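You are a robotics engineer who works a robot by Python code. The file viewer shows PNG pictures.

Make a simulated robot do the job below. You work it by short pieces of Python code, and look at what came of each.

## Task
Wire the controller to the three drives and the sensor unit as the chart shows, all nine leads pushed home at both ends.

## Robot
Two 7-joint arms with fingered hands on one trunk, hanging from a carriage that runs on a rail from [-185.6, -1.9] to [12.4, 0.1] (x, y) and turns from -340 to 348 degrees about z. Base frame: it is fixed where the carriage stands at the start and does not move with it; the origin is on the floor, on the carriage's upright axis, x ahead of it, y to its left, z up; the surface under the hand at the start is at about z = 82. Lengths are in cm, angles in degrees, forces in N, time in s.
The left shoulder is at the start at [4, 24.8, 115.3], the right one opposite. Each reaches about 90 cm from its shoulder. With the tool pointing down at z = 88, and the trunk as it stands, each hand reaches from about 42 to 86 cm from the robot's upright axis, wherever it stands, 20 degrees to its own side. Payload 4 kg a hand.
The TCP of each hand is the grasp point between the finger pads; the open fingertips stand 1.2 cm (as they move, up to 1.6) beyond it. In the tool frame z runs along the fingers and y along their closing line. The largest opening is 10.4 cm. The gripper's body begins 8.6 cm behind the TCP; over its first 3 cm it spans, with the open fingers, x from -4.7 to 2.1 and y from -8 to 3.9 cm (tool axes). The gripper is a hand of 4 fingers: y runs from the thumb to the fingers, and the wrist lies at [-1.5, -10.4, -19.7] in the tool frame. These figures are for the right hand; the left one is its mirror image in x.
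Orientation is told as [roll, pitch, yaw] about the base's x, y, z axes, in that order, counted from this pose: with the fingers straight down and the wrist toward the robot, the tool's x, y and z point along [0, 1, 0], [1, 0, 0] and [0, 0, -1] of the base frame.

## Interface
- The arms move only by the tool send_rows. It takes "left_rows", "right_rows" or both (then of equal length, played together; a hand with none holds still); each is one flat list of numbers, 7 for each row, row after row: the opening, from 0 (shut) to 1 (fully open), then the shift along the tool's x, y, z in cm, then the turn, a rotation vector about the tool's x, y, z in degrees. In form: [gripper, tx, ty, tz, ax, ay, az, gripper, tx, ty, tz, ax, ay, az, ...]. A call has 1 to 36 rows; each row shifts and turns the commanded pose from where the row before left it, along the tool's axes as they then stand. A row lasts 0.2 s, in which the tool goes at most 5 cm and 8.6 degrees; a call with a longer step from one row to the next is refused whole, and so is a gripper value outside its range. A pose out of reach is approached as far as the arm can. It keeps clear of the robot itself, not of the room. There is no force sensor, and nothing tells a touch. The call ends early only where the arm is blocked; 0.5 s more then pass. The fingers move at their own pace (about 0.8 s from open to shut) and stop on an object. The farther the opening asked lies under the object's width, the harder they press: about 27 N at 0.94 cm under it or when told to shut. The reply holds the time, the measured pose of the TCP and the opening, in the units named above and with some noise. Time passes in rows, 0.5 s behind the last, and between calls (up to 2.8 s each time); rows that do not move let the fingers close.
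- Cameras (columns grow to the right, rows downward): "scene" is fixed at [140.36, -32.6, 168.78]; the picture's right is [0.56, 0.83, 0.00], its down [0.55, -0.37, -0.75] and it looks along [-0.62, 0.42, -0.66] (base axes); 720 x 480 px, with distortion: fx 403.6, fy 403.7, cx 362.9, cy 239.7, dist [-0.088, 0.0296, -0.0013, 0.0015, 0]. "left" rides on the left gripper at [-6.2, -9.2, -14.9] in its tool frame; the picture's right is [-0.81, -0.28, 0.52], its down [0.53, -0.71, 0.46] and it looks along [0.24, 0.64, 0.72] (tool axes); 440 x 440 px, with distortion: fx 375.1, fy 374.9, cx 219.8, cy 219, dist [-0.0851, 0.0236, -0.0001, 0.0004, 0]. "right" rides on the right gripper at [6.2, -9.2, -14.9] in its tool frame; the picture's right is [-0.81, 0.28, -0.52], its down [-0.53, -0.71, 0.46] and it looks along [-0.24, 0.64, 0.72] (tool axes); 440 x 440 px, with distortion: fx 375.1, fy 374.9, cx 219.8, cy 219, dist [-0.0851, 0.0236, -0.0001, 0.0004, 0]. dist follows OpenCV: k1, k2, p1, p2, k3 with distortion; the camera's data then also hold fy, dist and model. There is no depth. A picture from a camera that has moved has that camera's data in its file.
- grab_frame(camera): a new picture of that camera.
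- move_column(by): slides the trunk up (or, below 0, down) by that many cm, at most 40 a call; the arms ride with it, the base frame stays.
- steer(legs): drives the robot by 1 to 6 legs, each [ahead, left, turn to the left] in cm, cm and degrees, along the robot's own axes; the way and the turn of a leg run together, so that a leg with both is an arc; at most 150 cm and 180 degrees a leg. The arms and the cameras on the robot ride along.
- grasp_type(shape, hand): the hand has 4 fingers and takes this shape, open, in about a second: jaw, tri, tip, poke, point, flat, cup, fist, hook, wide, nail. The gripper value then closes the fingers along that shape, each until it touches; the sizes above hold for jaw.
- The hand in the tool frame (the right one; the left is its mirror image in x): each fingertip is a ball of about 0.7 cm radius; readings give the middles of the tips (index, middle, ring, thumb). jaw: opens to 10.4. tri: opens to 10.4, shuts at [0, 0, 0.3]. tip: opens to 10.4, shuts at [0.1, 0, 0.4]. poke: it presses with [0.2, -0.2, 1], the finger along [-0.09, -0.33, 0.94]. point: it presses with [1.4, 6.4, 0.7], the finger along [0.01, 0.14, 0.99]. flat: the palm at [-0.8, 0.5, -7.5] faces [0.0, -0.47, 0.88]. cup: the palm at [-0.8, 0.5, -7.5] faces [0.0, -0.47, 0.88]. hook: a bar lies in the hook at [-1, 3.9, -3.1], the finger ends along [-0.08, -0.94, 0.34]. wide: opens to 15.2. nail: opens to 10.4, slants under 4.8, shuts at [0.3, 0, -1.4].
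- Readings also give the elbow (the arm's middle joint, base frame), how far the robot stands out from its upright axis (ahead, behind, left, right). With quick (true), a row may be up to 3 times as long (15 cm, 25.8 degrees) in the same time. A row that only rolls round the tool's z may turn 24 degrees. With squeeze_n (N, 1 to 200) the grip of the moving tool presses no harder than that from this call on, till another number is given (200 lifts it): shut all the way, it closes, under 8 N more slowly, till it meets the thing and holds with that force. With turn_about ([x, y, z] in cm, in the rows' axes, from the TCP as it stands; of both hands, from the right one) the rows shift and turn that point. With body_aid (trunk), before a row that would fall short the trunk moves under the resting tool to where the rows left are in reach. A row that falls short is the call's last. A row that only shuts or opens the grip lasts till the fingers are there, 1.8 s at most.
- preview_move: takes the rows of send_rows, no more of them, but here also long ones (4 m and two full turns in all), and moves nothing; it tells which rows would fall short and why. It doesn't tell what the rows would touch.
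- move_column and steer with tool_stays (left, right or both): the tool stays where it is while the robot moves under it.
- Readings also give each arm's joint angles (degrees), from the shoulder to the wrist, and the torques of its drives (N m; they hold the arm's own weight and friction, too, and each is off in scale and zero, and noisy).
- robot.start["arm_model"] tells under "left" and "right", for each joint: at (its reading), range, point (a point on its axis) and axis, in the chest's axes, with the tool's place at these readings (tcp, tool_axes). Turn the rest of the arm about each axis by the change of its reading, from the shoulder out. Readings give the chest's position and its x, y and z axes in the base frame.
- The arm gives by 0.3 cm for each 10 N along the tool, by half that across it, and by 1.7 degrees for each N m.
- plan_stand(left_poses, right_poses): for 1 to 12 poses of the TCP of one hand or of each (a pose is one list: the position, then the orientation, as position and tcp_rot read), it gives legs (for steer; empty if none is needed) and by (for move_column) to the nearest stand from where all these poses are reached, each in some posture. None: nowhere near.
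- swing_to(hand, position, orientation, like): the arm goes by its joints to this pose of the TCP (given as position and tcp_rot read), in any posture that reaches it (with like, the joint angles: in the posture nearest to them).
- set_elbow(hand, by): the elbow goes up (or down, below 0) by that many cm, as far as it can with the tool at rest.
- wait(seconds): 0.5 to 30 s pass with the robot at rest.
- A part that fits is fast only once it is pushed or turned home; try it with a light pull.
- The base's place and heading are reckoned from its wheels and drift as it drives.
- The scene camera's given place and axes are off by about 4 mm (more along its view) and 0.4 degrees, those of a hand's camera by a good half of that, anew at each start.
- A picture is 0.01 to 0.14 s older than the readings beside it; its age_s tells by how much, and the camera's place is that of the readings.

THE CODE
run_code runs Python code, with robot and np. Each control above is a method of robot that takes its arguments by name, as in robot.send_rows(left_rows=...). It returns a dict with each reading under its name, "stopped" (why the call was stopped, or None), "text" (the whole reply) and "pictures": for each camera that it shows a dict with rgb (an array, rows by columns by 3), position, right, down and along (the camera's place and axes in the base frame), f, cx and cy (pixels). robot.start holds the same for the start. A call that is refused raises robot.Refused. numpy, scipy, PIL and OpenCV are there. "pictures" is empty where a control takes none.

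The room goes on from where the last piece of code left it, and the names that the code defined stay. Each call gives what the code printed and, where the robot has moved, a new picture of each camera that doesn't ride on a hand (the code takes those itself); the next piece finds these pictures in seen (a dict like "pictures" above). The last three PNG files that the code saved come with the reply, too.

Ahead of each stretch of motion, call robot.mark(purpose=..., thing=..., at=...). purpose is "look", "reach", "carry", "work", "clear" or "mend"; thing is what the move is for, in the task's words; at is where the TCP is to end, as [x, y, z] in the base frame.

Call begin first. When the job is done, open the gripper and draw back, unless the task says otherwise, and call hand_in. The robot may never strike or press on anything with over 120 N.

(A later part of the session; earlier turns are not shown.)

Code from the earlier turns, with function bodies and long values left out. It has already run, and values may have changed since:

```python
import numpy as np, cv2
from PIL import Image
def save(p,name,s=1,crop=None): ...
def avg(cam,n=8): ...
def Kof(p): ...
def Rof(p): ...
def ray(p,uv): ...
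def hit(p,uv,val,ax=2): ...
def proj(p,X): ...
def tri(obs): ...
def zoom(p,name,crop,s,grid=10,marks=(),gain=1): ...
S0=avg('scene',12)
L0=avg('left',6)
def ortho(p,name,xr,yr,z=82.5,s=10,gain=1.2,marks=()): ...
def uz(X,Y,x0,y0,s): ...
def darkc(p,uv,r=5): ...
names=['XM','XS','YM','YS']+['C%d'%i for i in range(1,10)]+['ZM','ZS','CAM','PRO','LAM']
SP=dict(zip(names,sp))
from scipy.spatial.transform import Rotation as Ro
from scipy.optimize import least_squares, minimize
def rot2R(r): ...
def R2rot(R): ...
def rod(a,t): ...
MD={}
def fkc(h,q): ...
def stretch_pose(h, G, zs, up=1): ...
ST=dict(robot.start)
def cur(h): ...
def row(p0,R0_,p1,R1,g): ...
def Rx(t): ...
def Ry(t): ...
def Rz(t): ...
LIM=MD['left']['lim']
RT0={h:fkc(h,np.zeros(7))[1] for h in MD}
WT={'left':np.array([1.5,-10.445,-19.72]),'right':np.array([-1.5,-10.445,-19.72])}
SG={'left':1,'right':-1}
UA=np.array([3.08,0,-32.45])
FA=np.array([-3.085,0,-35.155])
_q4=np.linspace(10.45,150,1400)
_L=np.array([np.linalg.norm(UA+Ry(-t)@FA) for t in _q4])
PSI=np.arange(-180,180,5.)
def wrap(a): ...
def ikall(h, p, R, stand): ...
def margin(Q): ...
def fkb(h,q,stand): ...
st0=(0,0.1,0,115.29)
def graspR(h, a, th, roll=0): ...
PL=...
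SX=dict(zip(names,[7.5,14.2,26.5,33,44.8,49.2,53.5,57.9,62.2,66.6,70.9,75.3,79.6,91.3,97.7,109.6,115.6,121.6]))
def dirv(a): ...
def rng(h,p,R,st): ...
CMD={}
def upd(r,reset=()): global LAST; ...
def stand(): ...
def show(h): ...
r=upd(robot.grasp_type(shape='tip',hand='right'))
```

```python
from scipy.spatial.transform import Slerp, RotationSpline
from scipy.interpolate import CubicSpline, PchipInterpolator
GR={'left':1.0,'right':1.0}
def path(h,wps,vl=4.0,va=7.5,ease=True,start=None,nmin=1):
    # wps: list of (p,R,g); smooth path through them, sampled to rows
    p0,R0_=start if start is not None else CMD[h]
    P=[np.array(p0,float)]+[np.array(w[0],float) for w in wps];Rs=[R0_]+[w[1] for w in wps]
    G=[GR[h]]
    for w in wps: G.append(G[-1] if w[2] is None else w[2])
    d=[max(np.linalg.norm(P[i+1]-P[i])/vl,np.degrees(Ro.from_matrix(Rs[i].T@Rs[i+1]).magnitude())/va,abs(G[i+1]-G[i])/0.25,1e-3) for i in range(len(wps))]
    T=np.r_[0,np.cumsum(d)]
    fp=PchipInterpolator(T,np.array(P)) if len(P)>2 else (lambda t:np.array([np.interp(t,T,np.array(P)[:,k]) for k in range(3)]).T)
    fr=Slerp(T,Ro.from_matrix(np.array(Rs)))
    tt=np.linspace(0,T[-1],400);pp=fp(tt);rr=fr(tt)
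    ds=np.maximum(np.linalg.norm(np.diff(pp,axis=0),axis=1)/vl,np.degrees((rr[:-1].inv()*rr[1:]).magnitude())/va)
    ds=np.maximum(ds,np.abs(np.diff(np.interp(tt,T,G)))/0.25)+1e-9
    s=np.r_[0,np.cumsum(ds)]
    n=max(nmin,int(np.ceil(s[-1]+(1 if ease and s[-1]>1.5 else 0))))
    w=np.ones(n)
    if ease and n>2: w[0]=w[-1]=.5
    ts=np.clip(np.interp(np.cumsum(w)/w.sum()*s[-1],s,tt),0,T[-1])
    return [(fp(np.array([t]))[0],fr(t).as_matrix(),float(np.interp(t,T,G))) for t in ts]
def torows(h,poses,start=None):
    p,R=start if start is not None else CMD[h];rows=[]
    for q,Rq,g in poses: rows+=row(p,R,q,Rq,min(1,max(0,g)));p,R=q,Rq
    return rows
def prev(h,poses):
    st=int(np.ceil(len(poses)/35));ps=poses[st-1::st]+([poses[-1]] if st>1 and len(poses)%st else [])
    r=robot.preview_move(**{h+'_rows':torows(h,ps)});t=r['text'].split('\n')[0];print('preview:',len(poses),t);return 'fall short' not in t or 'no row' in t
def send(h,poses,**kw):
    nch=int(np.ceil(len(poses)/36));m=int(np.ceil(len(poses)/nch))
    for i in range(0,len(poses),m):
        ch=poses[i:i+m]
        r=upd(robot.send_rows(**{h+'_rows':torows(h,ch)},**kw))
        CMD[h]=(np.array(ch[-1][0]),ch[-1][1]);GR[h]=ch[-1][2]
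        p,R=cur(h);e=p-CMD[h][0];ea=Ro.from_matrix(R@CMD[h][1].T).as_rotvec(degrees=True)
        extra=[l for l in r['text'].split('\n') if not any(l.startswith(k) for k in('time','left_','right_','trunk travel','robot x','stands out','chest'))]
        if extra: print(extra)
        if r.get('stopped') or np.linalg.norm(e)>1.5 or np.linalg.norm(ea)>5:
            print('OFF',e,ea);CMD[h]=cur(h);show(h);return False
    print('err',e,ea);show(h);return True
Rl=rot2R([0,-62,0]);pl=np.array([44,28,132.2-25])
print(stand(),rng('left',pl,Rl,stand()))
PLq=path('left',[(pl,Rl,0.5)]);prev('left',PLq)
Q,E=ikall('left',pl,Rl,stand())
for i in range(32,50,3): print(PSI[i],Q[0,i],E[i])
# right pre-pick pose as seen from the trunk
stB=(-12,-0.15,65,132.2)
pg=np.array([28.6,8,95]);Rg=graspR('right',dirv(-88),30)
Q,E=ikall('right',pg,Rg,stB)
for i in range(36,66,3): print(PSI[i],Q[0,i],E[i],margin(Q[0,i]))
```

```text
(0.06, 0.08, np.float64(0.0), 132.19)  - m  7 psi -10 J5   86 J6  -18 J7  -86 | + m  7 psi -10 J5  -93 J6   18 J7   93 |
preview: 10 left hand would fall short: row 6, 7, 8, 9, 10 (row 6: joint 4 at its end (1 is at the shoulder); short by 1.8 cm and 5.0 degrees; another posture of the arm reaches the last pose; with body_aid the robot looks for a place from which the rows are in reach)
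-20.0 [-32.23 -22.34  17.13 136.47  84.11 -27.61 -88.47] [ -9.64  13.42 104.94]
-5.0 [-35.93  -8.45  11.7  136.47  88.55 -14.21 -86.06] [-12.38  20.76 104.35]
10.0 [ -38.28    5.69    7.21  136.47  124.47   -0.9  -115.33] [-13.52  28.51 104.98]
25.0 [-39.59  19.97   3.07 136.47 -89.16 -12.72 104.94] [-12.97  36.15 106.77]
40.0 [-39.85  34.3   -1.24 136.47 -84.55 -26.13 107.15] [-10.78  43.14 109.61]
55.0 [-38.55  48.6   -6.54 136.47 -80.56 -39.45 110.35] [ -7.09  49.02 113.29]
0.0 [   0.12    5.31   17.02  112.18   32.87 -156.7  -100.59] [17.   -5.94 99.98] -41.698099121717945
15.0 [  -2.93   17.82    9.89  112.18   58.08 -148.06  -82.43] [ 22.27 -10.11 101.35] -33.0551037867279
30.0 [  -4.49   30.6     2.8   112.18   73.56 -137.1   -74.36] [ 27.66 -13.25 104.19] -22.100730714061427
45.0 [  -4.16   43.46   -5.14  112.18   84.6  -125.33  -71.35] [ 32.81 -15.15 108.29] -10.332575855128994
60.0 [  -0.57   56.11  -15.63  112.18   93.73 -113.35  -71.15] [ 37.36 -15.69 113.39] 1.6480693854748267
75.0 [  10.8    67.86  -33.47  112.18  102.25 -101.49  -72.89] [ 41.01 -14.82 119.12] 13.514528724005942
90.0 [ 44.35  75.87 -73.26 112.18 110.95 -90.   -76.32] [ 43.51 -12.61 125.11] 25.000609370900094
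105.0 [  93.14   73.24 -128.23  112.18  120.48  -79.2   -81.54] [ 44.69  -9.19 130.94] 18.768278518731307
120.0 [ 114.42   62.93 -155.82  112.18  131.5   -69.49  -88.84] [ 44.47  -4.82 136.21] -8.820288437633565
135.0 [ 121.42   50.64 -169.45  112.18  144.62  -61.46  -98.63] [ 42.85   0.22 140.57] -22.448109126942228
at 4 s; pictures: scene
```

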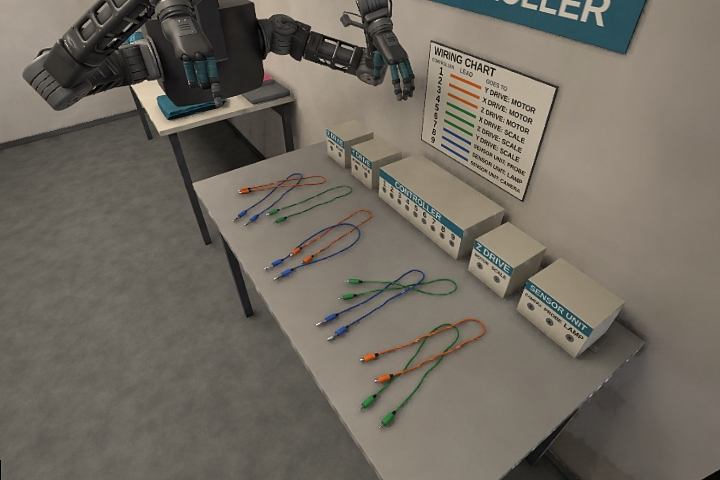

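```python
def best(h,p,R,st,k=0,lo=-10,hi=85):
    r=ikall(h,p,R,st)
    if r is None: return -99,0
    Q,E=r;m=margin(Q[k]);m[(PSI<lo)|(PSI>hi)]=-99;m[E[:,2]<92]=-99;i=m.argmax();return m[i],PSI[i]
def scan(h,poses,xs,Hs,zs,n=8,**kw):
    out=[]
    for x in xs:
        for H in Hs:
            for z in zs:
                ms=[best(h,p,R,(x,0,H,z),**kw)[0] for p,R in poses];out.append((min(ms),x,H,z,np.round(ms)))
    out.sort(key=lambda t:-t[0])
    for o in out[:n]: print(round(o[0],1),o[1:])
def pk(k,h='right',dz=0,th=30): v=PL[k];return (np.array([v[0],v[1],83.5+dz]),graspR(h,dirv(v[2]),th))
def ins(k,h='right',back=0,th=30,roll=0): return (np.array([SX[k],38.5-back,87]),graspR(h,[0,1,0],th,roll))
ps=[pk('GA1'),pk('GA1',dz=8),pk('OA1'),pk('OA1',dz=8),pk('BA1',dz=8),ins('XM'),ins('XS'),ins('C2'),ins('C4')]
scan('right',ps,[-30,-20,-10,0,12.4],[20,40,60,80,100],[125,132,139,146,153])
print()
ps=[pk('OB1'),pk('OB2',dz=8),pk('GB1'),pk('GB2',dz=8),pk('BB1',dz=8),ins('YM'),ins('YS'),ins('C1'),ins('C6')]
scan('right',ps,[-10,0,12.4],[20,40,60,80,100],[125,132,139,146,153])
```

```text
25.6 (-10, 80, 146, array([41., 36., 43., 26., 28., 28., 33., 54., 60.]))
24.8 (-10, 60, 146, array([34., 31., 49., 33., 27., 25., 30., 49., 39.]))
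21.6 (-10, 80, 153, array([45., 41., 60., 40., 40., 22., 26., 48., 39.]))
19.9 (0, 80, 146, array([50., 33., 42., 25., 24., 20., 25., 48., 53.]))
19.9 (-10, 60, 139, array([31., 27., 35., 20., 22., 26., 31., 55., 59.]))
16.9 (-20, 80, 146, array([32., 28., 40., 22., 17., 36., 39., 60., 34.]))
15.9 (0, 60, 139, array([40., 31., 33., 18., 18., 16., 22., 50., 55.]))
15.1 (-20, 60, 139, array([23., 19., 41., 27., 15., 34., 39., 57., 24.]))

8.4 (12.4, 60, 132, array([22., 14., 23.,  8., 19., 19., 24., 32., 48.]))
7.4 (12.4, 80, 139, array([33., 19., 27., 15.,  7., 24., 29., 37., 46.]))
4.9 (12.4, 60, 125, array([18., 10., 21.,  5., 14., 14., 19., 27., 41.]))
1.7 (12.4, 100, 139, array([11.,  4., 23.,  9.,  2., 24., 29., 27., 32.]))
0.5 (12.4, 80, 132, array([20., 10., 26., 12.,  1., 19., 25., 26., 34.]))
-4.0 (12.4, 100, 132, array([ 4., -2., 14.,  2., -4., 20., 20., 14., 25.]))
-4.5 (12.4, 80, 125, array([11.,  2., 21.,  5., -5., 15., 20., 16., 25.]))
-10.4 (12.4, 100, 125, array([ -2.,  -8.,   6.,  -4., -10.,  16.,   9.,   4.,  16.]))
at 4 s; pictures: none, as the robot has not moved
```

```python
for pos,pit in [((45,26,-22),-25),((43,26,-26),-25),((44,24,-24),-35),((42,28,-28),-15),((45,22,-20),-20)]:
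    pl=np.array(pos)+[0,0,132.2];Rl=rot2R([0,pit,0]);print(pos,pit,np.hypot(*pos[:2]))
    PLq=path('left',[(pl,Rl,0.5)]);prev('left',PLq)
    Q,E=ikall('left',pl,Rl,stand());print(Q[0,42],E[42],Q[0,46],E[46])
```

```text
(45, 26, -22) -25 51.97114584074513
preview: 7 left hand would fall short: row 6, 7 (row 6: joint 4 at its end (1 is at the shoulder); short by 2.2 cm and 3.0 degrees; the last pose is in reach with the trunk moved by 5.0 cm; with body_aid the robot looks for a place from which the rows are in reach)
[-12.05  30.16   1.11 147.82   9.49 -71.96  25.95] [  1.22  41.26 104.14] [-11.71  49.84  -2.65 147.82  10.5  -68.72  45.32] [  2.81  49.62 110.97]
(43, 26, -26) -25 50.24937810560445
preview: 8 left hand would fall short: row 6, 7, 8 (row 6: joint 4 at its end (1 is at the shoulder); short by 1.3 cm and 1.0 degrees; the last pose is in reach with the trunk moved by 5.0 cm; with body_aid the robot looks for a place from which the rows are in reach)
[-22.57  29.05   1.38 147.98   4.5  -62.79  26.76] [ -3.97  40.73 104.85] [-22.38  48.75  -2.24 147.98   2.25 -61.69  47.68] [ -1.28  49.23 111.15]
(44, 24, -24) -35 50.11985634456667
preview: 7 left hand would fall short: row 5, 6, 7 (row 5: joint 4 at its end (1 is at the shoulder); short by 2.1 cm and 3.0 degrees; the last pose is in reach with the trunk moved by 5.0 cm; with body_aid the robot looks for a place from which the rows are in reach)
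[-24.34  29.36  -3.83 148.58  -8.64 -53.32  34.01] [ -4.84  40.64 105.06] [-21.51  48.96  -9.01 148.58 -13.93 -57.    56.22] [ -1.06  49.07 110.91]
(42, 28, -28) -15 50.47771785649585
preview: 8 left hand would fall short: row 7, 8 (row 7: joint 4 at its end (1 is at the shoulder); short by 1.6 cm and 1.0 degrees; the last pose is in reach with the trunk moved by 5.0 cm; with body_aid the robot looks for a place from which the rows are in reach)
[-19.62  29.34   5.34 145.68  14.7  -72.68  22.08] [ -2.5   41.06 104.65] [-21.32  48.9    2.42 145.68  16.09 -67.75  40.95] [ -0.79  49.45 111.29]
(45, 22, -20) -20 50.08991914547278
preview: 7 left hand would fall short: row 6, 7 (row 6: joint 4 at its end (1 is at the shoulder); short by 1.3 cm and 1.0 degrees; the last pose is in reach with the trunk moved by 10.0 cm; with body_aid the robot looks for a place from which the rows are in reach)
[  1.83  28.49  -9.4  147.57   7.74 -88.02  28.67] [  8.02  39.94 103.54] [  7.41  47.68 -16.48 147.57  14.16 -84.47  46.87] [  9.89  48.32 110.27]
at 4 s; pictures: scene
```

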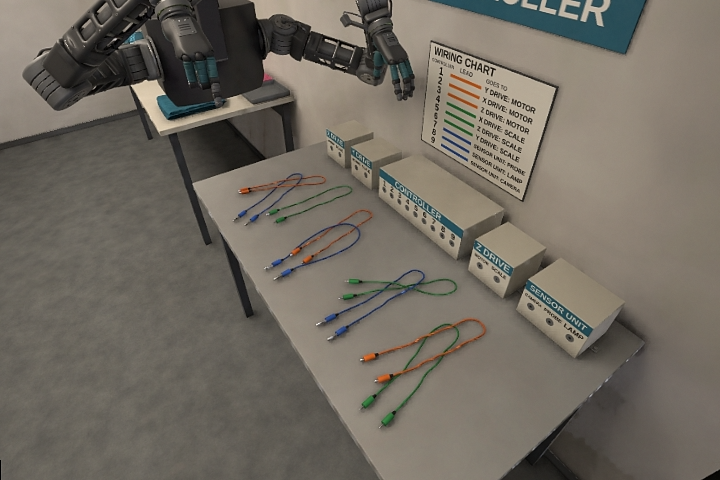

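```python
pl=np.array([48,12,132.2+4]);Rl=rot2R([0,-25,-10])
PLq=path('left',[(pl,Rl,0.4)]);ok=prev('left',PLq)
Q,E=ikall('left',pl,Rl,stand())
for i in (39,42,45,48): print(PSI[i],Q[0,i],E[i])
stB=(-10,-0.1,70,146)
pg=np.array([28.6,7,93]);Rg=graspR('right',dirv(-88),30)
Q,E=ikall('right',pg,Rg,stB)
for i in range(39,60,3): print(PSI[i],Q[0,i],E[i],margin(Q[0,i]))
pg0=Rz(-70)@(pg-[-10,-0.1,0]);Rg0=Rz(-70)@Rg;print(pg0,R2rot(Rg0))
```

```text
preview: 7 every row is in reach
15.0 [  51.68   -6.43  -13.32  132.52    0.2  -122.36    7.37] [ 31.16  20.57 114.6 ]
30.0 [  55.53    7.18  -18.36  132.52   15.35 -120.56   22.75] [ 32.36  28.   116.31]
45.0 [  60.86   20.35  -24.65  132.52   28.99 -115.54   36.64] [ 32.39  34.99 119.6 ]
60.0 [  68.48   32.75  -33.1   132.52   40.44 -107.98   48.34] [ 31.24  41.05 124.25]
15.0 [ -13.09   13.63   10.97   96.56   38.47 -127.08 -103.76] [ 21.   -11.56 114.73] -12.07930312061309
30.0 [ -14.46   25.14    1.87   96.56   53.83 -119.3   -94.85] [ 26.25 -13.66 116.83] -4.297422488526621
45.0 [ -13.74   36.7    -8.05   96.56   66.74 -109.94  -88.99] [ 31.48 -14.43 119.75] 5.061612945928914
60.0 [ -9.92  47.93 -20.19  96.56  78.06 -99.67 -85.63] [ 36.32 -13.8  123.31] 15.326862536415845
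75.0 [ -0.69  58.12 -37.15  96.56  88.62 -88.98 -84.38] [ 40.43 -11.83 127.26] 26.020778309815555
90.0 [ 18.26  65.61 -63.48  96.56  99.16 -78.24 -85.11] [ 43.55  -8.64 131.32] 36.762326914373446
105.0 [ 47.22  67.36 -99.69  96.56 110.46 -67.83 -87.98] [ 45.46  -4.46 135.23] 47.17314522880703
[ 19.87 -33.84  93.  ] [ 30.   0. 112.]
at 4 s; pictures: scene
```

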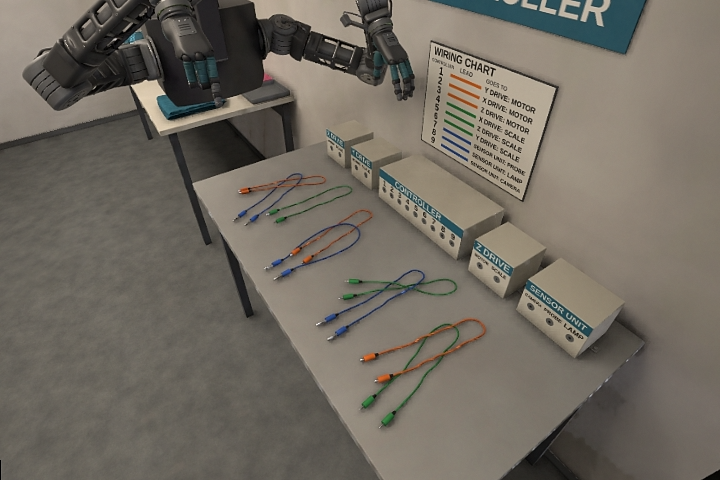

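```python
PICS=[]
def snap(cam,n=4,tag=''):
    p=avg(cam,n);p['tag']=tag;p['cam']=cam;p['stand']=stand();p['ep']=EP
    if cam!='scene':
        p['tcp']=cur(cam);p['cmd']=CMD[cam];p['q']=np.array(ST[cam+'_joint angles']);p['tips']=np.array(ST[cam+'_fingertips'])
    PICS.append(p);return p
EP=0
snap('right',4,'start high');snap('left',4,'start high');S1=snap('scene',10,'clear')
robot.mark(purpose='reach',thing='green lead',at=[28.6,7,94])
upd(robot.move_column(by=13.8),['left','right'])
r=upd(robot.swing_to(hand='right',position=[19.9,-33.8,94],orientation=[30,0,112],like=[-1,58,-37,97,88,-89,-84]),['right']);show('right')
pl=np.array([48,12,146+3]);Rl=rot2R([0,-27,-10])
PLq=path('left',[(pl,Rl,0.4)])
if prev('left',PLq): send('left',PLq)
print(ST['stands out'],stand())
```

```text
right p [ 19.9  -33.83  93.98] rot [30.1, -0.1, 112.0] w 9.84 q [-1.5, 58.4, -35.5, 97.8, 88.8, -90.0, -83.5] elbow [6.23, -51.45, 127.81] t 13.1
preview: 7 every row is in reach
["left joints allow a turn about the tool's z of: [230.0, -100.0]"]
err [-0.04 -0.18 -0.2 ] [ 0.18 -0.03 -0.01]
left p [ 47.96  11.82 148.8 ] rot [0.2, -27.0, -10.1] w 4.22 q [66.5, 35.7, -34.9, 135.1, 38.6, -104.4, 50.1] elbow [30.12, 42.48, 137.48] t 14.9
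[52.6, 9.4, 50.3, 59.5] (-0.03, 0.02, np.float64(0.0), 146.23)
at 15 s; pictures: scene
```

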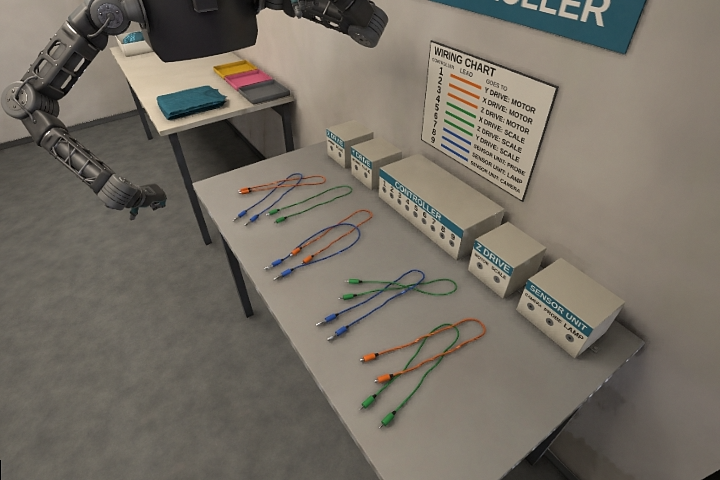

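```python
S1=snap('scene',8,'clear2');L1=snap('left',3);R1=snap('right',3,'off table')
save(S1,'a.png',2.5);save(L1,'b.png',2);save(R1,'c.png',2)
for uv in [(245,143),(265,158),(545,450),(570,478)]: print(uv,hit(S1,uv,0),hit(S1,uv,8))
```

```text
(245, 143) [-184.77   60.24    0.  ] [-169.36   55.84    8.  ]
(265, 158) [-149.81   64.39    0.  ] [-136.06   59.8     8.  ]
(545, 450) [130.06  63.53   0.  ] [130.55  58.97   8.  ]
(570, 478) [142.74  62.81   0.  ] [142.62  58.28   8.  ]
at 15 s; pictures: a.png, b.png, c.png
```

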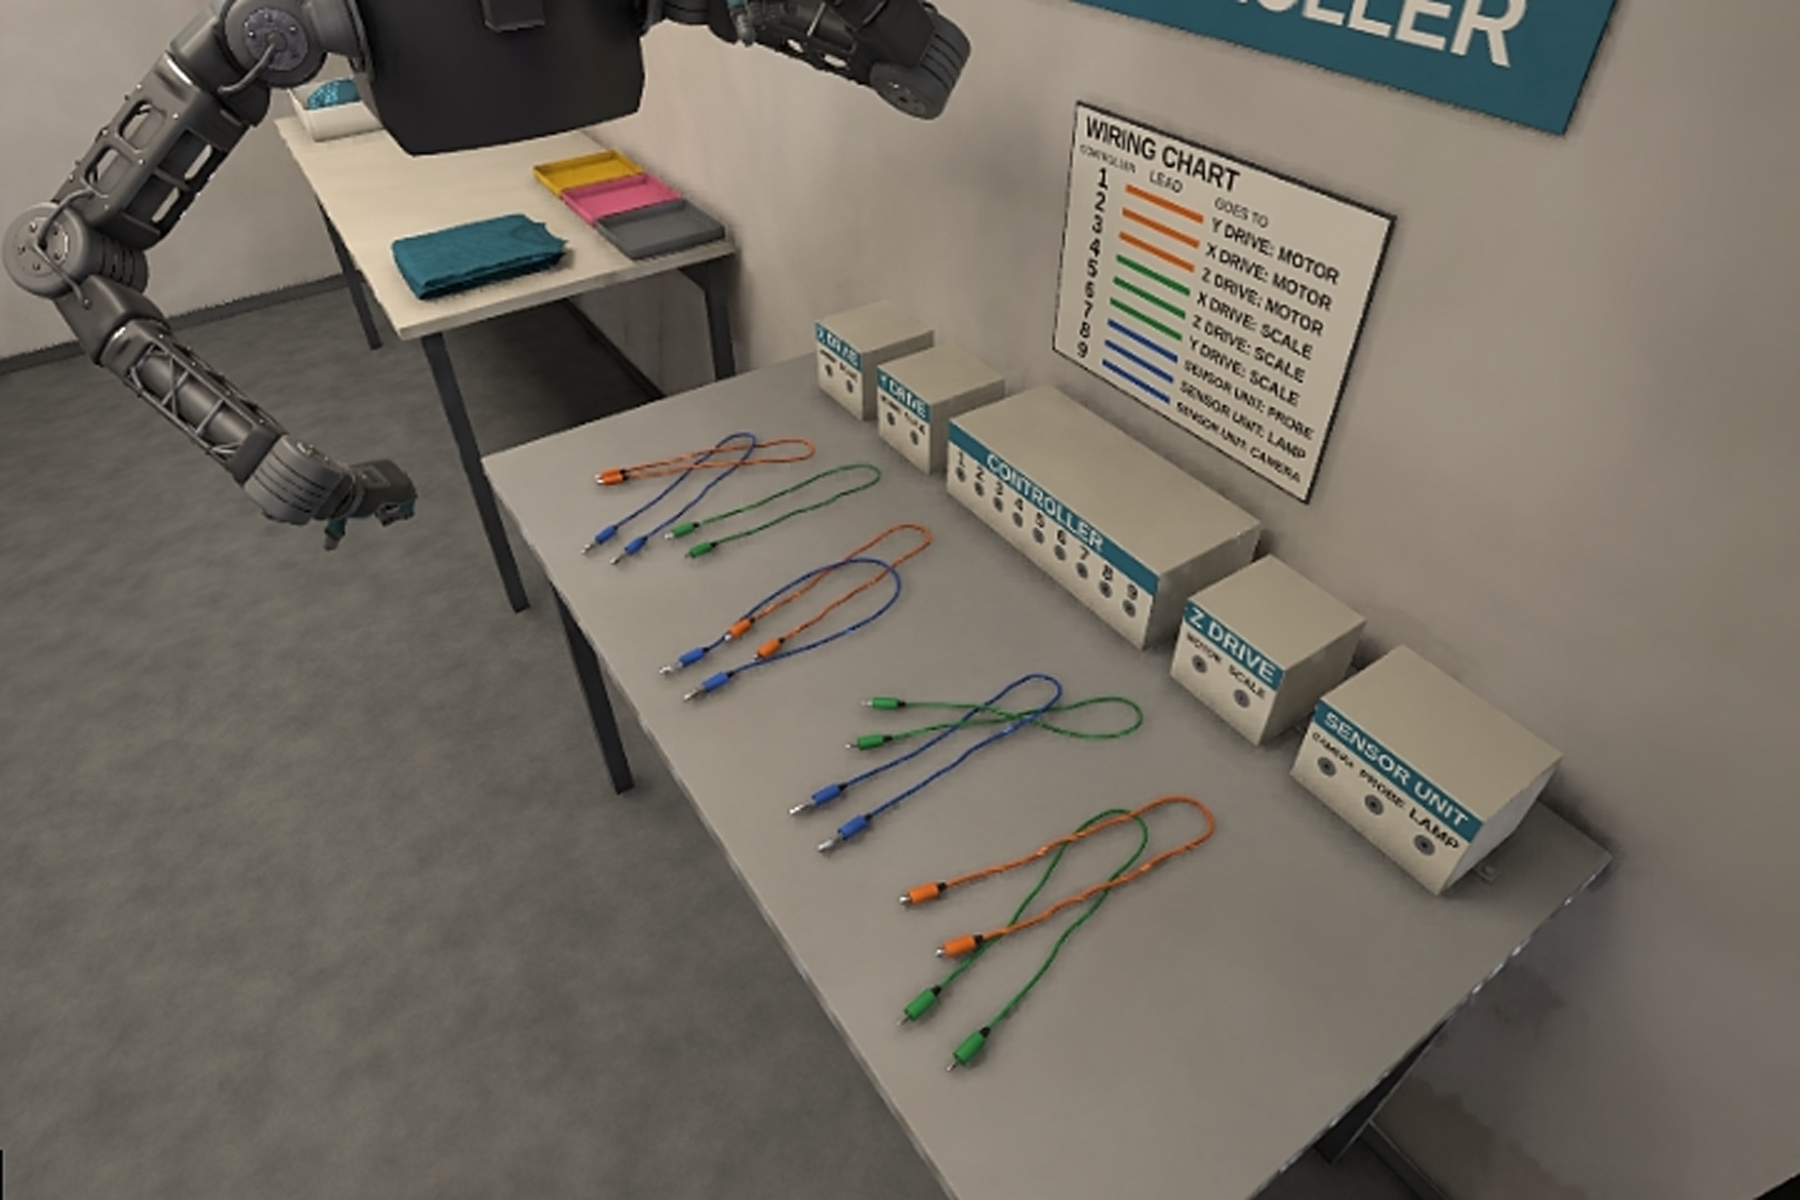

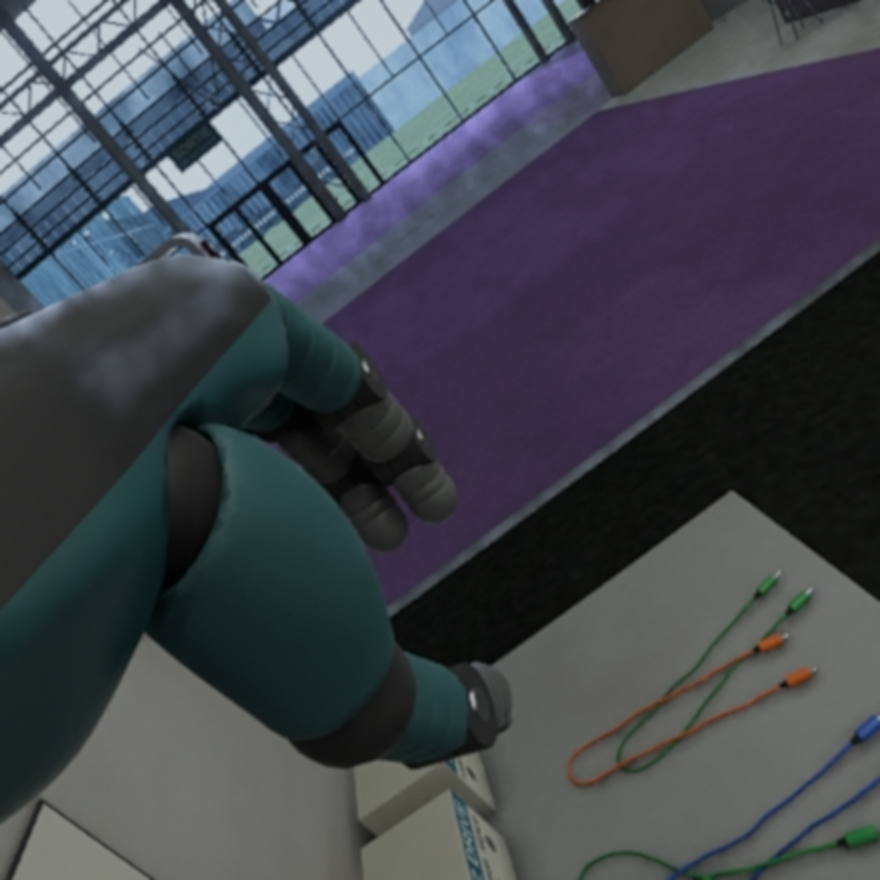

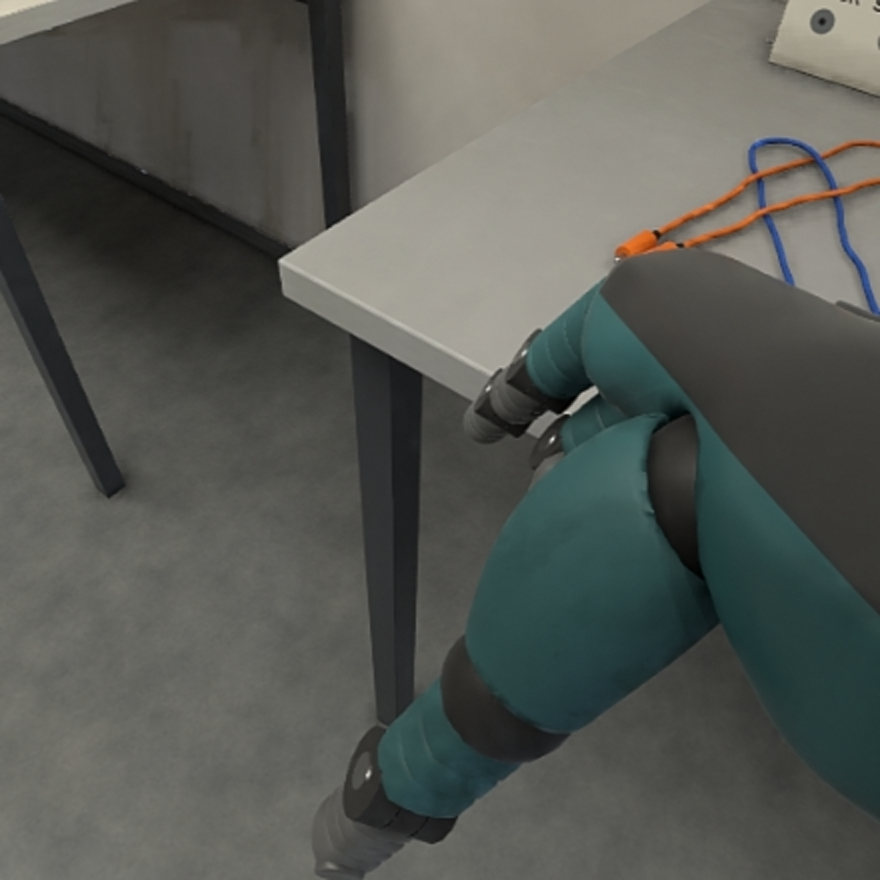

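```python
print(tri([(S1,np.array([558.2,86.5])),(L1,np.array([21.3,400.]))]))
print(tri([(S1,np.array([192.8,183.])),(R1,np.array([139.3,129.8]))]))
print(tri([(S1,SP['XM']),(R1,np.array([410.6,10.3]))]))
```

```text
(array([ 86.57,  61.07, 133.11]), [array([-0.8,  1.4]), array([-2. , -0.7])])
(array([ -7.54, -14.61,  81.2 ]), [array([-0. ,  1.5]), array([-0.6, -4.7])])
(array([ 8.65, 40.22, 87.05]), [array([0.2, 1.2]), array([-0.1, -2.9])])
at 15 s; pictures: none, as the robot has not moved
```

```python
upd(robot.set_elbow(hand='left',by=-3.5),['left']);show('left');print(ST['stands out'])
e=ST['left_elbow'];print(np.hypot(e[0],e[1]))
if np.hypot(e[0],e[1])<50.5:
    r=upd(robot.steer(legs=[[-10,-0.1,0],[0,0,70]]),['left','right']);EP+=1;print(r['text'])
    R2=snap('right',4,'over GA1');save(R2,'a.png',2)
```

```text
left p [ 47.98  11.85 148.81] rot [-0.1, -27.0, -10.0] w 4.09 q [61.7, 28.9, -29.5, 134.9, 33.3, -108.8, 43.8] elbow [31.2, 39.3, 134.48] t 15.8
[52.6, 9.4, 46.9, 59.5]
50.17897966280302
time: 20.1
left_position: [-5.23, 49.21, 148.89]
left_tcp_rot: [0.0, -26.9, 60.4]
left_gripper_width: 4.09
left_shape: jaw
left_fingertips: [[-0.64, 2.83, 0.38], [1.12, 2.79, 0.38], [2.73, 2.78, -0.07], [0.08, -2.79, 0.31]]
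left_joint angles: [61.8, 28.9, -29.5, 134.9, 33.3, -108.8, 43.8]
left_joint torques: [13.9, 0.28, 4.34, 0.05, -0.56, 0.53, -0.08]
left_elbow: [-36.3, 42.41, 134.72]
right_position: [28.54, 7.35, 94.04]
right_tcp_rot: [30.0, 0.1, -177.6]
right_gripper_width: 9.84
right_shape: tip
right_fingertips: [[-0.02, 5.8, 0.15], [-0.86, -0.26, -4.69], [-2.49, -0.66, -5.51], [-0.02, -5.98, 0.22]]
right_joint angles: [-1.7, 58.6, -35.4, 98.2, 88.8, -89.8, -83.4]
right_joint torques: [5.16, 9.52, 5.72, 3.76, 0.78, -0.43, -0.07]
right_elbow: [40.54, -11.68, 127.48]
trunk travel left (down, up): [-58.3, 18.0]
robot x, y, heading: [-10.17, 0.17, 70.6]
stands out: [52.6, 9.4, 46.9, 59.6]
chest position: [-9.94, -0.16, 146.1]
chest axes: [[0.3346, 0.9424, 0.0], [-0.9424, 0.3346, -0.0001], [-0.0001, 0.0, 1.0]]
at 20 s; pictures: scene, a.png
```

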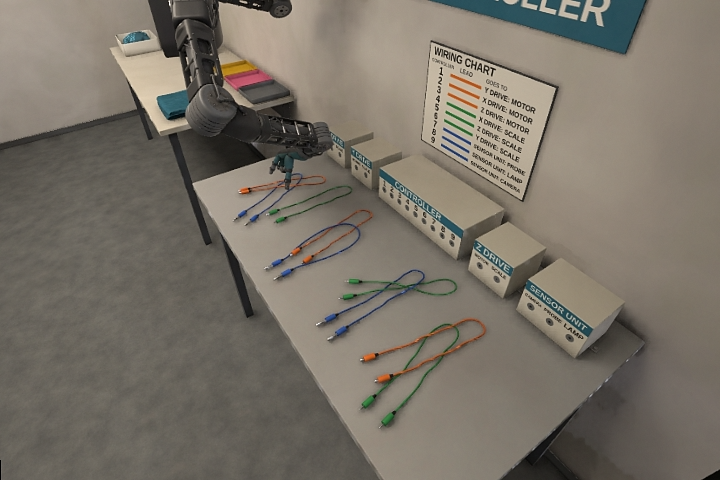

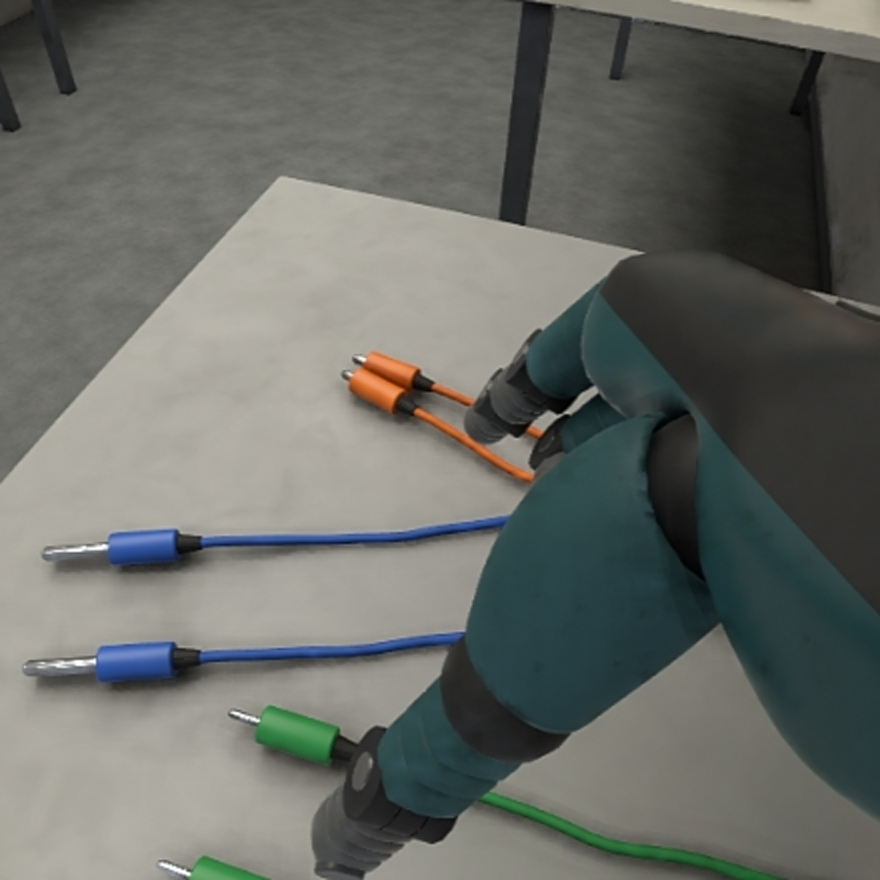

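```python
zoom(R2,'a.png',(0,250,200,440),6)
zoom(R2,'b.png',(160,160,260,230),10)
for nm,pts in dict(BA1=[(21.5,276.5),(54,274),(89,272),(100,271)],BA2=[(11.5,334),(49,331.5),(87,329),(99,328)],GA1=[(114,355.5),(130,361),(167,374)]).items():
    P=hit(R2,np.array(pts),83.0);print(nm,P,np.linalg.norm(np.diff(P,axis=0),axis=1))
print(hit(R2,(141,88),82.2))
```

```text
BA1 [[ 26.54 -10.21  83.  ]
 [ 25.34  -7.76  83.  ]
 [ 24.12  -5.08  83.  ]
 [ 23.7   -4.25  83.  ]] [2.72 2.95 0.93]
BA2 [[31.1  -7.7  83.  ]
 [29.9  -5.14 83.  ]
 [28.7  -2.52 83.  ]
 [28.31 -1.71 83.  ]] [2.83 2.87 0.91]
GA1 [[29.83  0.4  83.  ]
 [29.8   1.68 83.  ]
 [29.75  4.57 83.  ]] [1.28 2.89]
[ -6.01 -15.25  82.2 ]
at 20 s; pictures: a.png, b.png
```

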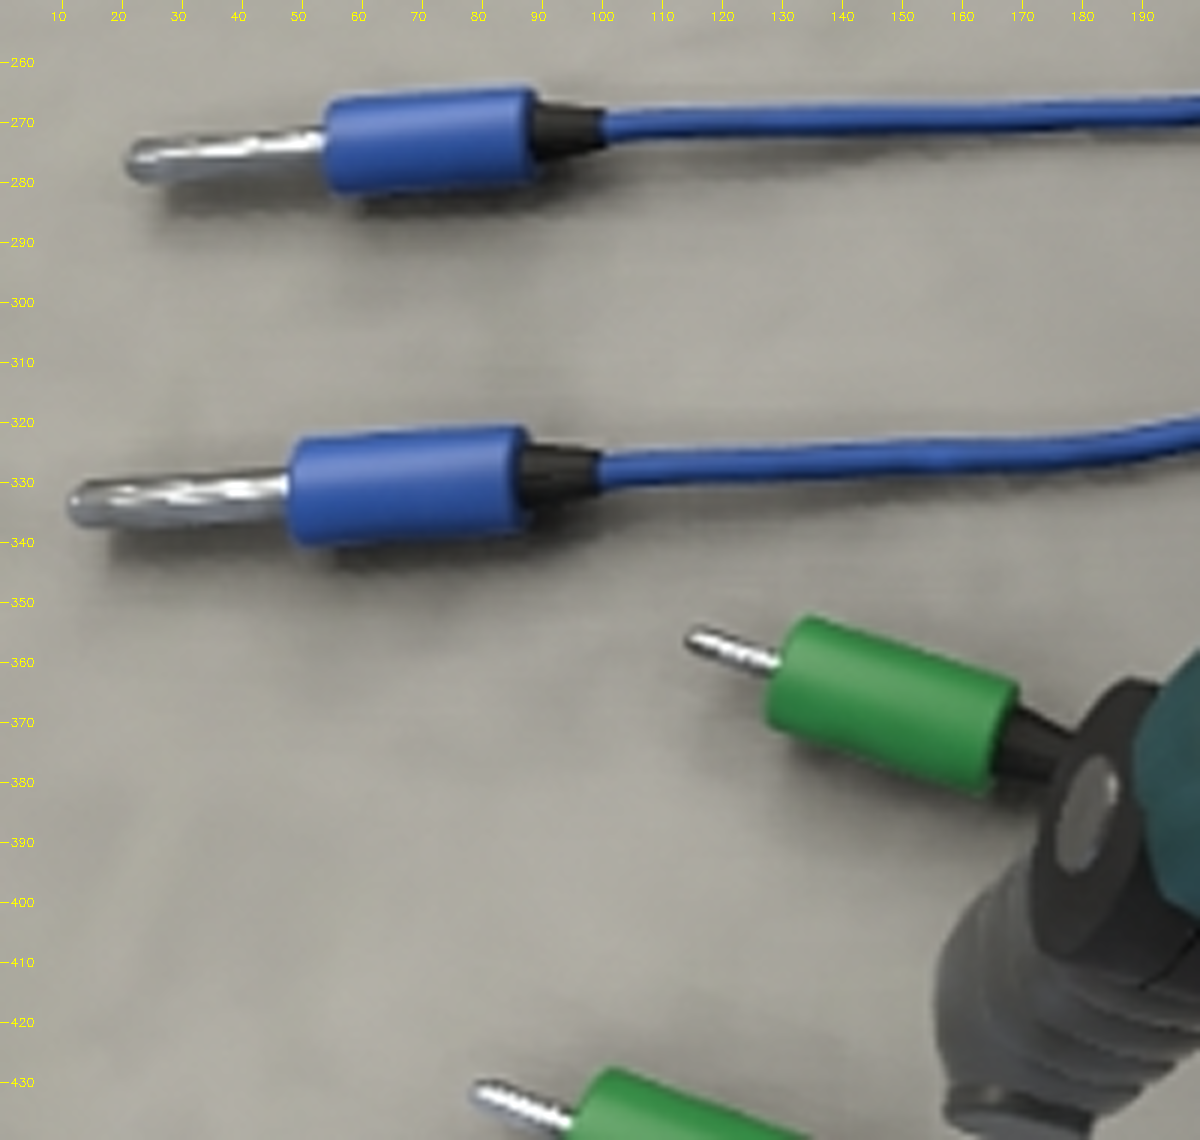

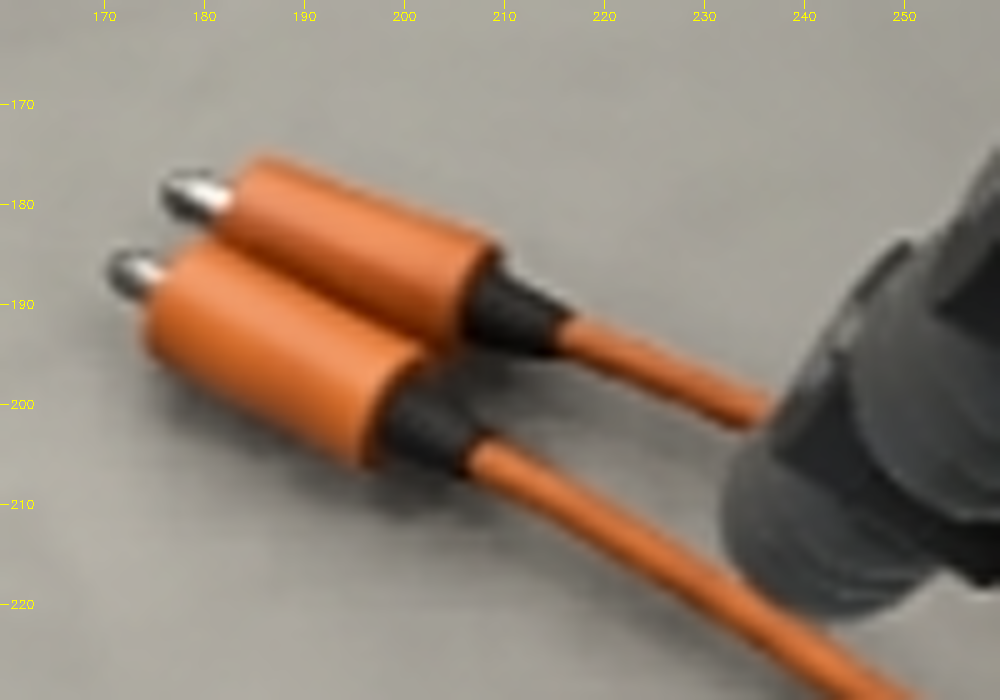

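```python
from scipy.ndimage import map_coordinates
from scipy.spatial import ConvexHull
PIN={'B':(0.3175,3.0),'G':(0.175,1.4),'O':(0.275,0.95)}
RB,LB=0.75,3.0
def colr(c,col):
    c=np.asarray(c,float);r,g,b=c[...,0],c[...,1],c[...,2];s=r+g+b+40
    if col=='B': return (b-np.maximum(r,g))/s
    if col=='G': return (g-np.maximum(r,b))/s
    return (r-np.maximum(g,b))/s-0.02
def samp(im,uv): return np.stack([map_coordinates(im[...,k],[uv[...,1],uv[...,0]],order=1,mode='nearest') for k in range(3)],-1)
def perp(a):
    u=np.cross(a,[0.3,0.5,0.81]);u/=np.linalg.norm(u);return u,np.cross(a,u)
def cyl_sil(p,C,a,r,s0,s1,n=12,ends=True):
    # 3D silhouette points of a cylinder (centre line C+s*a) and outward 3D normals
    v=p['position']-C;w=v-(v@a)*a;D=np.linalg.norm(w);w/=D;u=np.cross(a,w);ph=np.arccos(r/D)
    X=[];N=[]
    for sg in(1,-1):
        nn=np.cos(ph)*w+sg*np.sin(ph)*u
        for s in np.linspace(s0+.07*(s1-s0),s1-.07*(s1-s0),n): X.append(C+s*a+r*nn);N.append((a,nn))
    if ends:
        for s,sg in((s1,1),(s0,-1)):
            vis=sg*((v-s*a)@a)>0
            for t in np.linspace(-1,1,9)*np.radians(66):
                nn=(-1 if vis else 1)*np.cos(t)*w+np.sin(t)*u
                X.append(C+s*a+r*nn);N.append((np.cross(a,nn),sg*a+0.3*nn*0))
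    return np.array(X),N
def sil2d(p,C,a,r,s0,s1,n=12,ends=True):
    X,N=cyl_sil(p,C,a,r,s0,s1,n,ends);uv=proj(p,X);t=proj(p,X+0.01*np.array([q[0] for q in N]))-uv
    t/=np.linalg.norm(t,axis=1)[:,None]+1e-12;nr=np.c_[t[:,1],-t[:,0]];c=proj(p,C+a*(s0+s1)/2)
    nr*=np.sign(((uv-c)*nr).sum(1))[:,None];return uv,nr
def body_edges(p,C,a,col,rng_=4):
    im=p['rgb'].astype(float);uv,nr=sil2d(p,C,a,RB,-LB/2,LB/2);ts=np.arange(-rng_-2.5,rng_+2.51,.25)
    E=np.full((len(uv),2),np.nan)
    for i in range(len(uv)):
        q=uv[i]+ts[:,None]*nr[i]
        if q.min()<0 or q[:,0].max()>im.shape[1]-1 or q[:,1].max()>im.shape[0]-1: continue
        c=samp(im,q);k=colr(c,col);top=k.max()
        if top<0.06: continue
        th=0.45*top;js=[j for j in range(8,len(ts)-9) if k[j]>=th>k[j+1] and k[j+8]<0.3*top]
        if not js: continue
        j=min(js,key=lambda j:abs(ts[j]));ci=c[j-7];co=c[j+8];d=ci-co
        al=(c[j-7:j+9]-co)@d/(d@d);m=[x for x in range(15) if al[x]>=.5>al[x+1]]
        if not m: continue
        x=min(m,key=lambda x:abs(x-7));E[i]=uv[i]+(ts[j-7+x]+.25*(al[x]-.5)/(al[x]-al[x+1]))*nr[i]
    return E,nr
def pin_edges(p,C,a,col,rng_=1.5):
    rp,Lp=PIN[col];g=p['rgb'].astype(float);n=8
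    uv,nr=sil2d(p,C,a,rp,LB/2+.25,LB/2+Lp-1.3*rp,n,False);ts=np.arange(-rng_,rng_+.01,.1);E=np.full((len(uv),2),np.nan)
    for i in range(len(uv)):
        q=uv[i]+ts[:,None]*nr[i]
        if q.min()<2 or q.max()>min(g.shape[:2])-3: continue
        d=(samp(g,q+.6*nr[i])-samp(g,q-.6*nr[i])).mean(1);j=d.argmax()
        if 0<j<len(ts)-1 and d[j]>8: E[i]=q[j]
    return E,nr
def fitplug(views,col,par2pose,x0,prior=None,usepin=True,iters=(7,4,2.5,2),draw=None,s=6):
    x=np.array(x0,float)
    for it,rg in enumerate(iters):
        C,a=par2pose(x);pin=usepin and it>=2
        D=[(p,body_edges(p,C,a,col,rg),pin_edges(p,C,a,col) if pin else None) for p in views]
        def res(x,raw=False):
            C,a=par2pose(x);o=[]
            for p,(E,nr),pe in D:
                uv,_=sil2d(p,C,a,RB,-LB/2,LB/2);o.append(np.nan_to_num(((E-uv)*nr).sum(1)))
                if pe is not None:
                    rp,Lp=PIN[col];uv,_=sil2d(p,C,a,rp,LB/2+.25,LB/2+Lp-1.3*rp,8,False);o.append(.6*np.nan_to_num(((pe[0]-uv)*pe[1]).sum(1)))
            if prior is not None and not raw: o.append(prior(x))
            return np.concatenate(o)
        x=least_squares(res,x,loss='cauchy',f_scale=max(.35,rg/3 if it<2 else 0),diff_step=None,x_scale=1).x
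    C,a=par2pose(x);r=res(x,True);r=r[r!=0];info='n %d mad %.2f mean %.2f'%(len(r),np.median(np.abs(r)) if len(r) else -1,np.median(r) if len(r) else 0)
    ims=[]
    if draw:
        for p,(E,nr),pe in D:
            c=proj(p,C+a*PIN[col][1]/2).round().astype(int);hw=int(np.clip(p['f']*4.2/np.linalg.norm(C-p['position']),25,95));H,W=p['rgb'].shape[:2]
            x0_=int(np.clip(c[0]-hw,0,W-2*hw));y0_=int(np.clip(c[1]-hw,0,H-2*hw));sc=800/(2*hw)
            im=zoom(p,None,(x0_,y0_,x0_+2*hw,y0_+2*hw),sc,grid=20);f=lambda q:tuple(np.round(((q-[x0_,y0_]+.5)*sc-.5)*16).astype(int))
            rp,Lp=PIN[col]
            for q in np.r_[sil2d(p,C,a,RB,-LB/2,LB/2)[0],sil2d(p,C,a,rp,LB/2+.25,LB/2+Lp-1.3*rp,8,False)[0],proj(p,[C+a*(LB/2+Lp)])]: cv2.circle(im,f(q),24,(255,0,255),-1,cv2.LINE_AA,4)
            for q in (E if pe is None else np.r_[E,pe[0]]):
                if np.isfinite(q[0]): cv2.circle(im,f(q),14,(255,255,0),-1,cv2.LINE_AA,4)
            ims.append(im[:800,:800])
        Image.fromarray(np.hstack(ims)).save(draw)
    return x,C,a,info
def dirv2(az,el): return np.array([np.cos(np.radians(az))*np.cos(np.radians(el)),np.sin(np.radians(az))*np.cos(np.radians(el)),np.sin(np.radians(el))])
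free=lambda x:(x[:3],dirv2(x[3],0))
for k,col,x0,f in [('BA2','B',[29.3,-3.8,83,-65],'a.png'),('GA1','G',[29.8,3.1,83,-89],'b.png'),('BA1','B',[24.7,-6.4,83,-65],None)]:
    print(k,fitplug([R2],col,free,x0,draw=f))
```

```text
BA2 (array([ 28.29,  -5.54,  79.66, -65.58]), array([28.29, -5.54, 79.66]), array([ 0.41, -0.91,  0.  ]), 'n 50 mad 0.16 mean 0.03')
GA1 (array([ 28.88,   2.38,  80.06, -87.71]), array([28.88,  2.38, 80.06]), array([ 0.04, -1.  ,  0.  ]), 'n 57 mad 0.13 mean 0.06')
BA1 (array([ 23.35,  -8.11,  80.15, -65.1 ]), array([23.35, -8.11, 80.15]), array([ 0.42, -0.91,  0.  ]), 'n 50 mad 0.12 mean 0.04')
at 20 s; pictures: a.png, b.png
```

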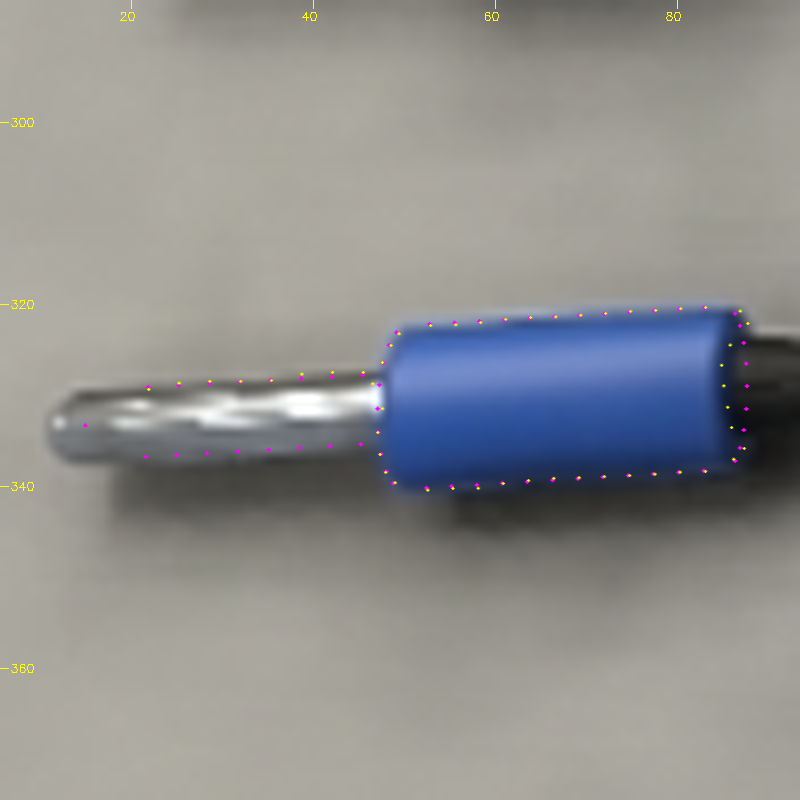

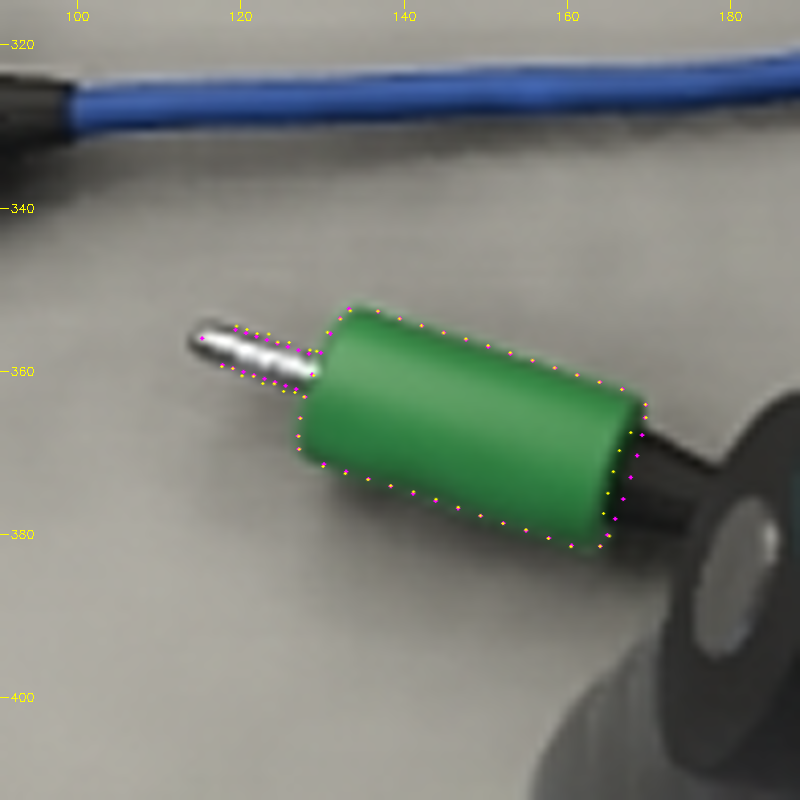

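```python
Rg=graspR('right',dirv(-88),30)
ps=path('right',[([29.3,3.6,87.0],Rg,0.38)],vl=3)
send('right',ps);print(ST['right_fingertips'])
R3=snap('right',4,'near GA1');save(R3,'a.png',2);S2=snap('scene',6)
zoom(S2,'b.png',(230,140,350,240),8)
```

```text
["right joints allow a turn about the tool's z of: [240.0, -110.0]"]
err [ 0.07  0.07 -0.08] [-0.2   0.09 -0.2 ]
right p [29.37  3.67 86.92] rot [30.2, -0.1, -178.2] w 4.56 q [-4.0, 54.3, -38.1, 87.0, 85.1, -84.7, -92.4] elbow [38.58, -11.98, 125.65] t 21.3
[[0.0, 2.85, 0.37], [-0.92, -0.33, -4.84], [-2.48, -0.74, -5.53], [-0.05, -3.02, 0.32]]
at 21 s; pictures: scene, a.png, b.png
```

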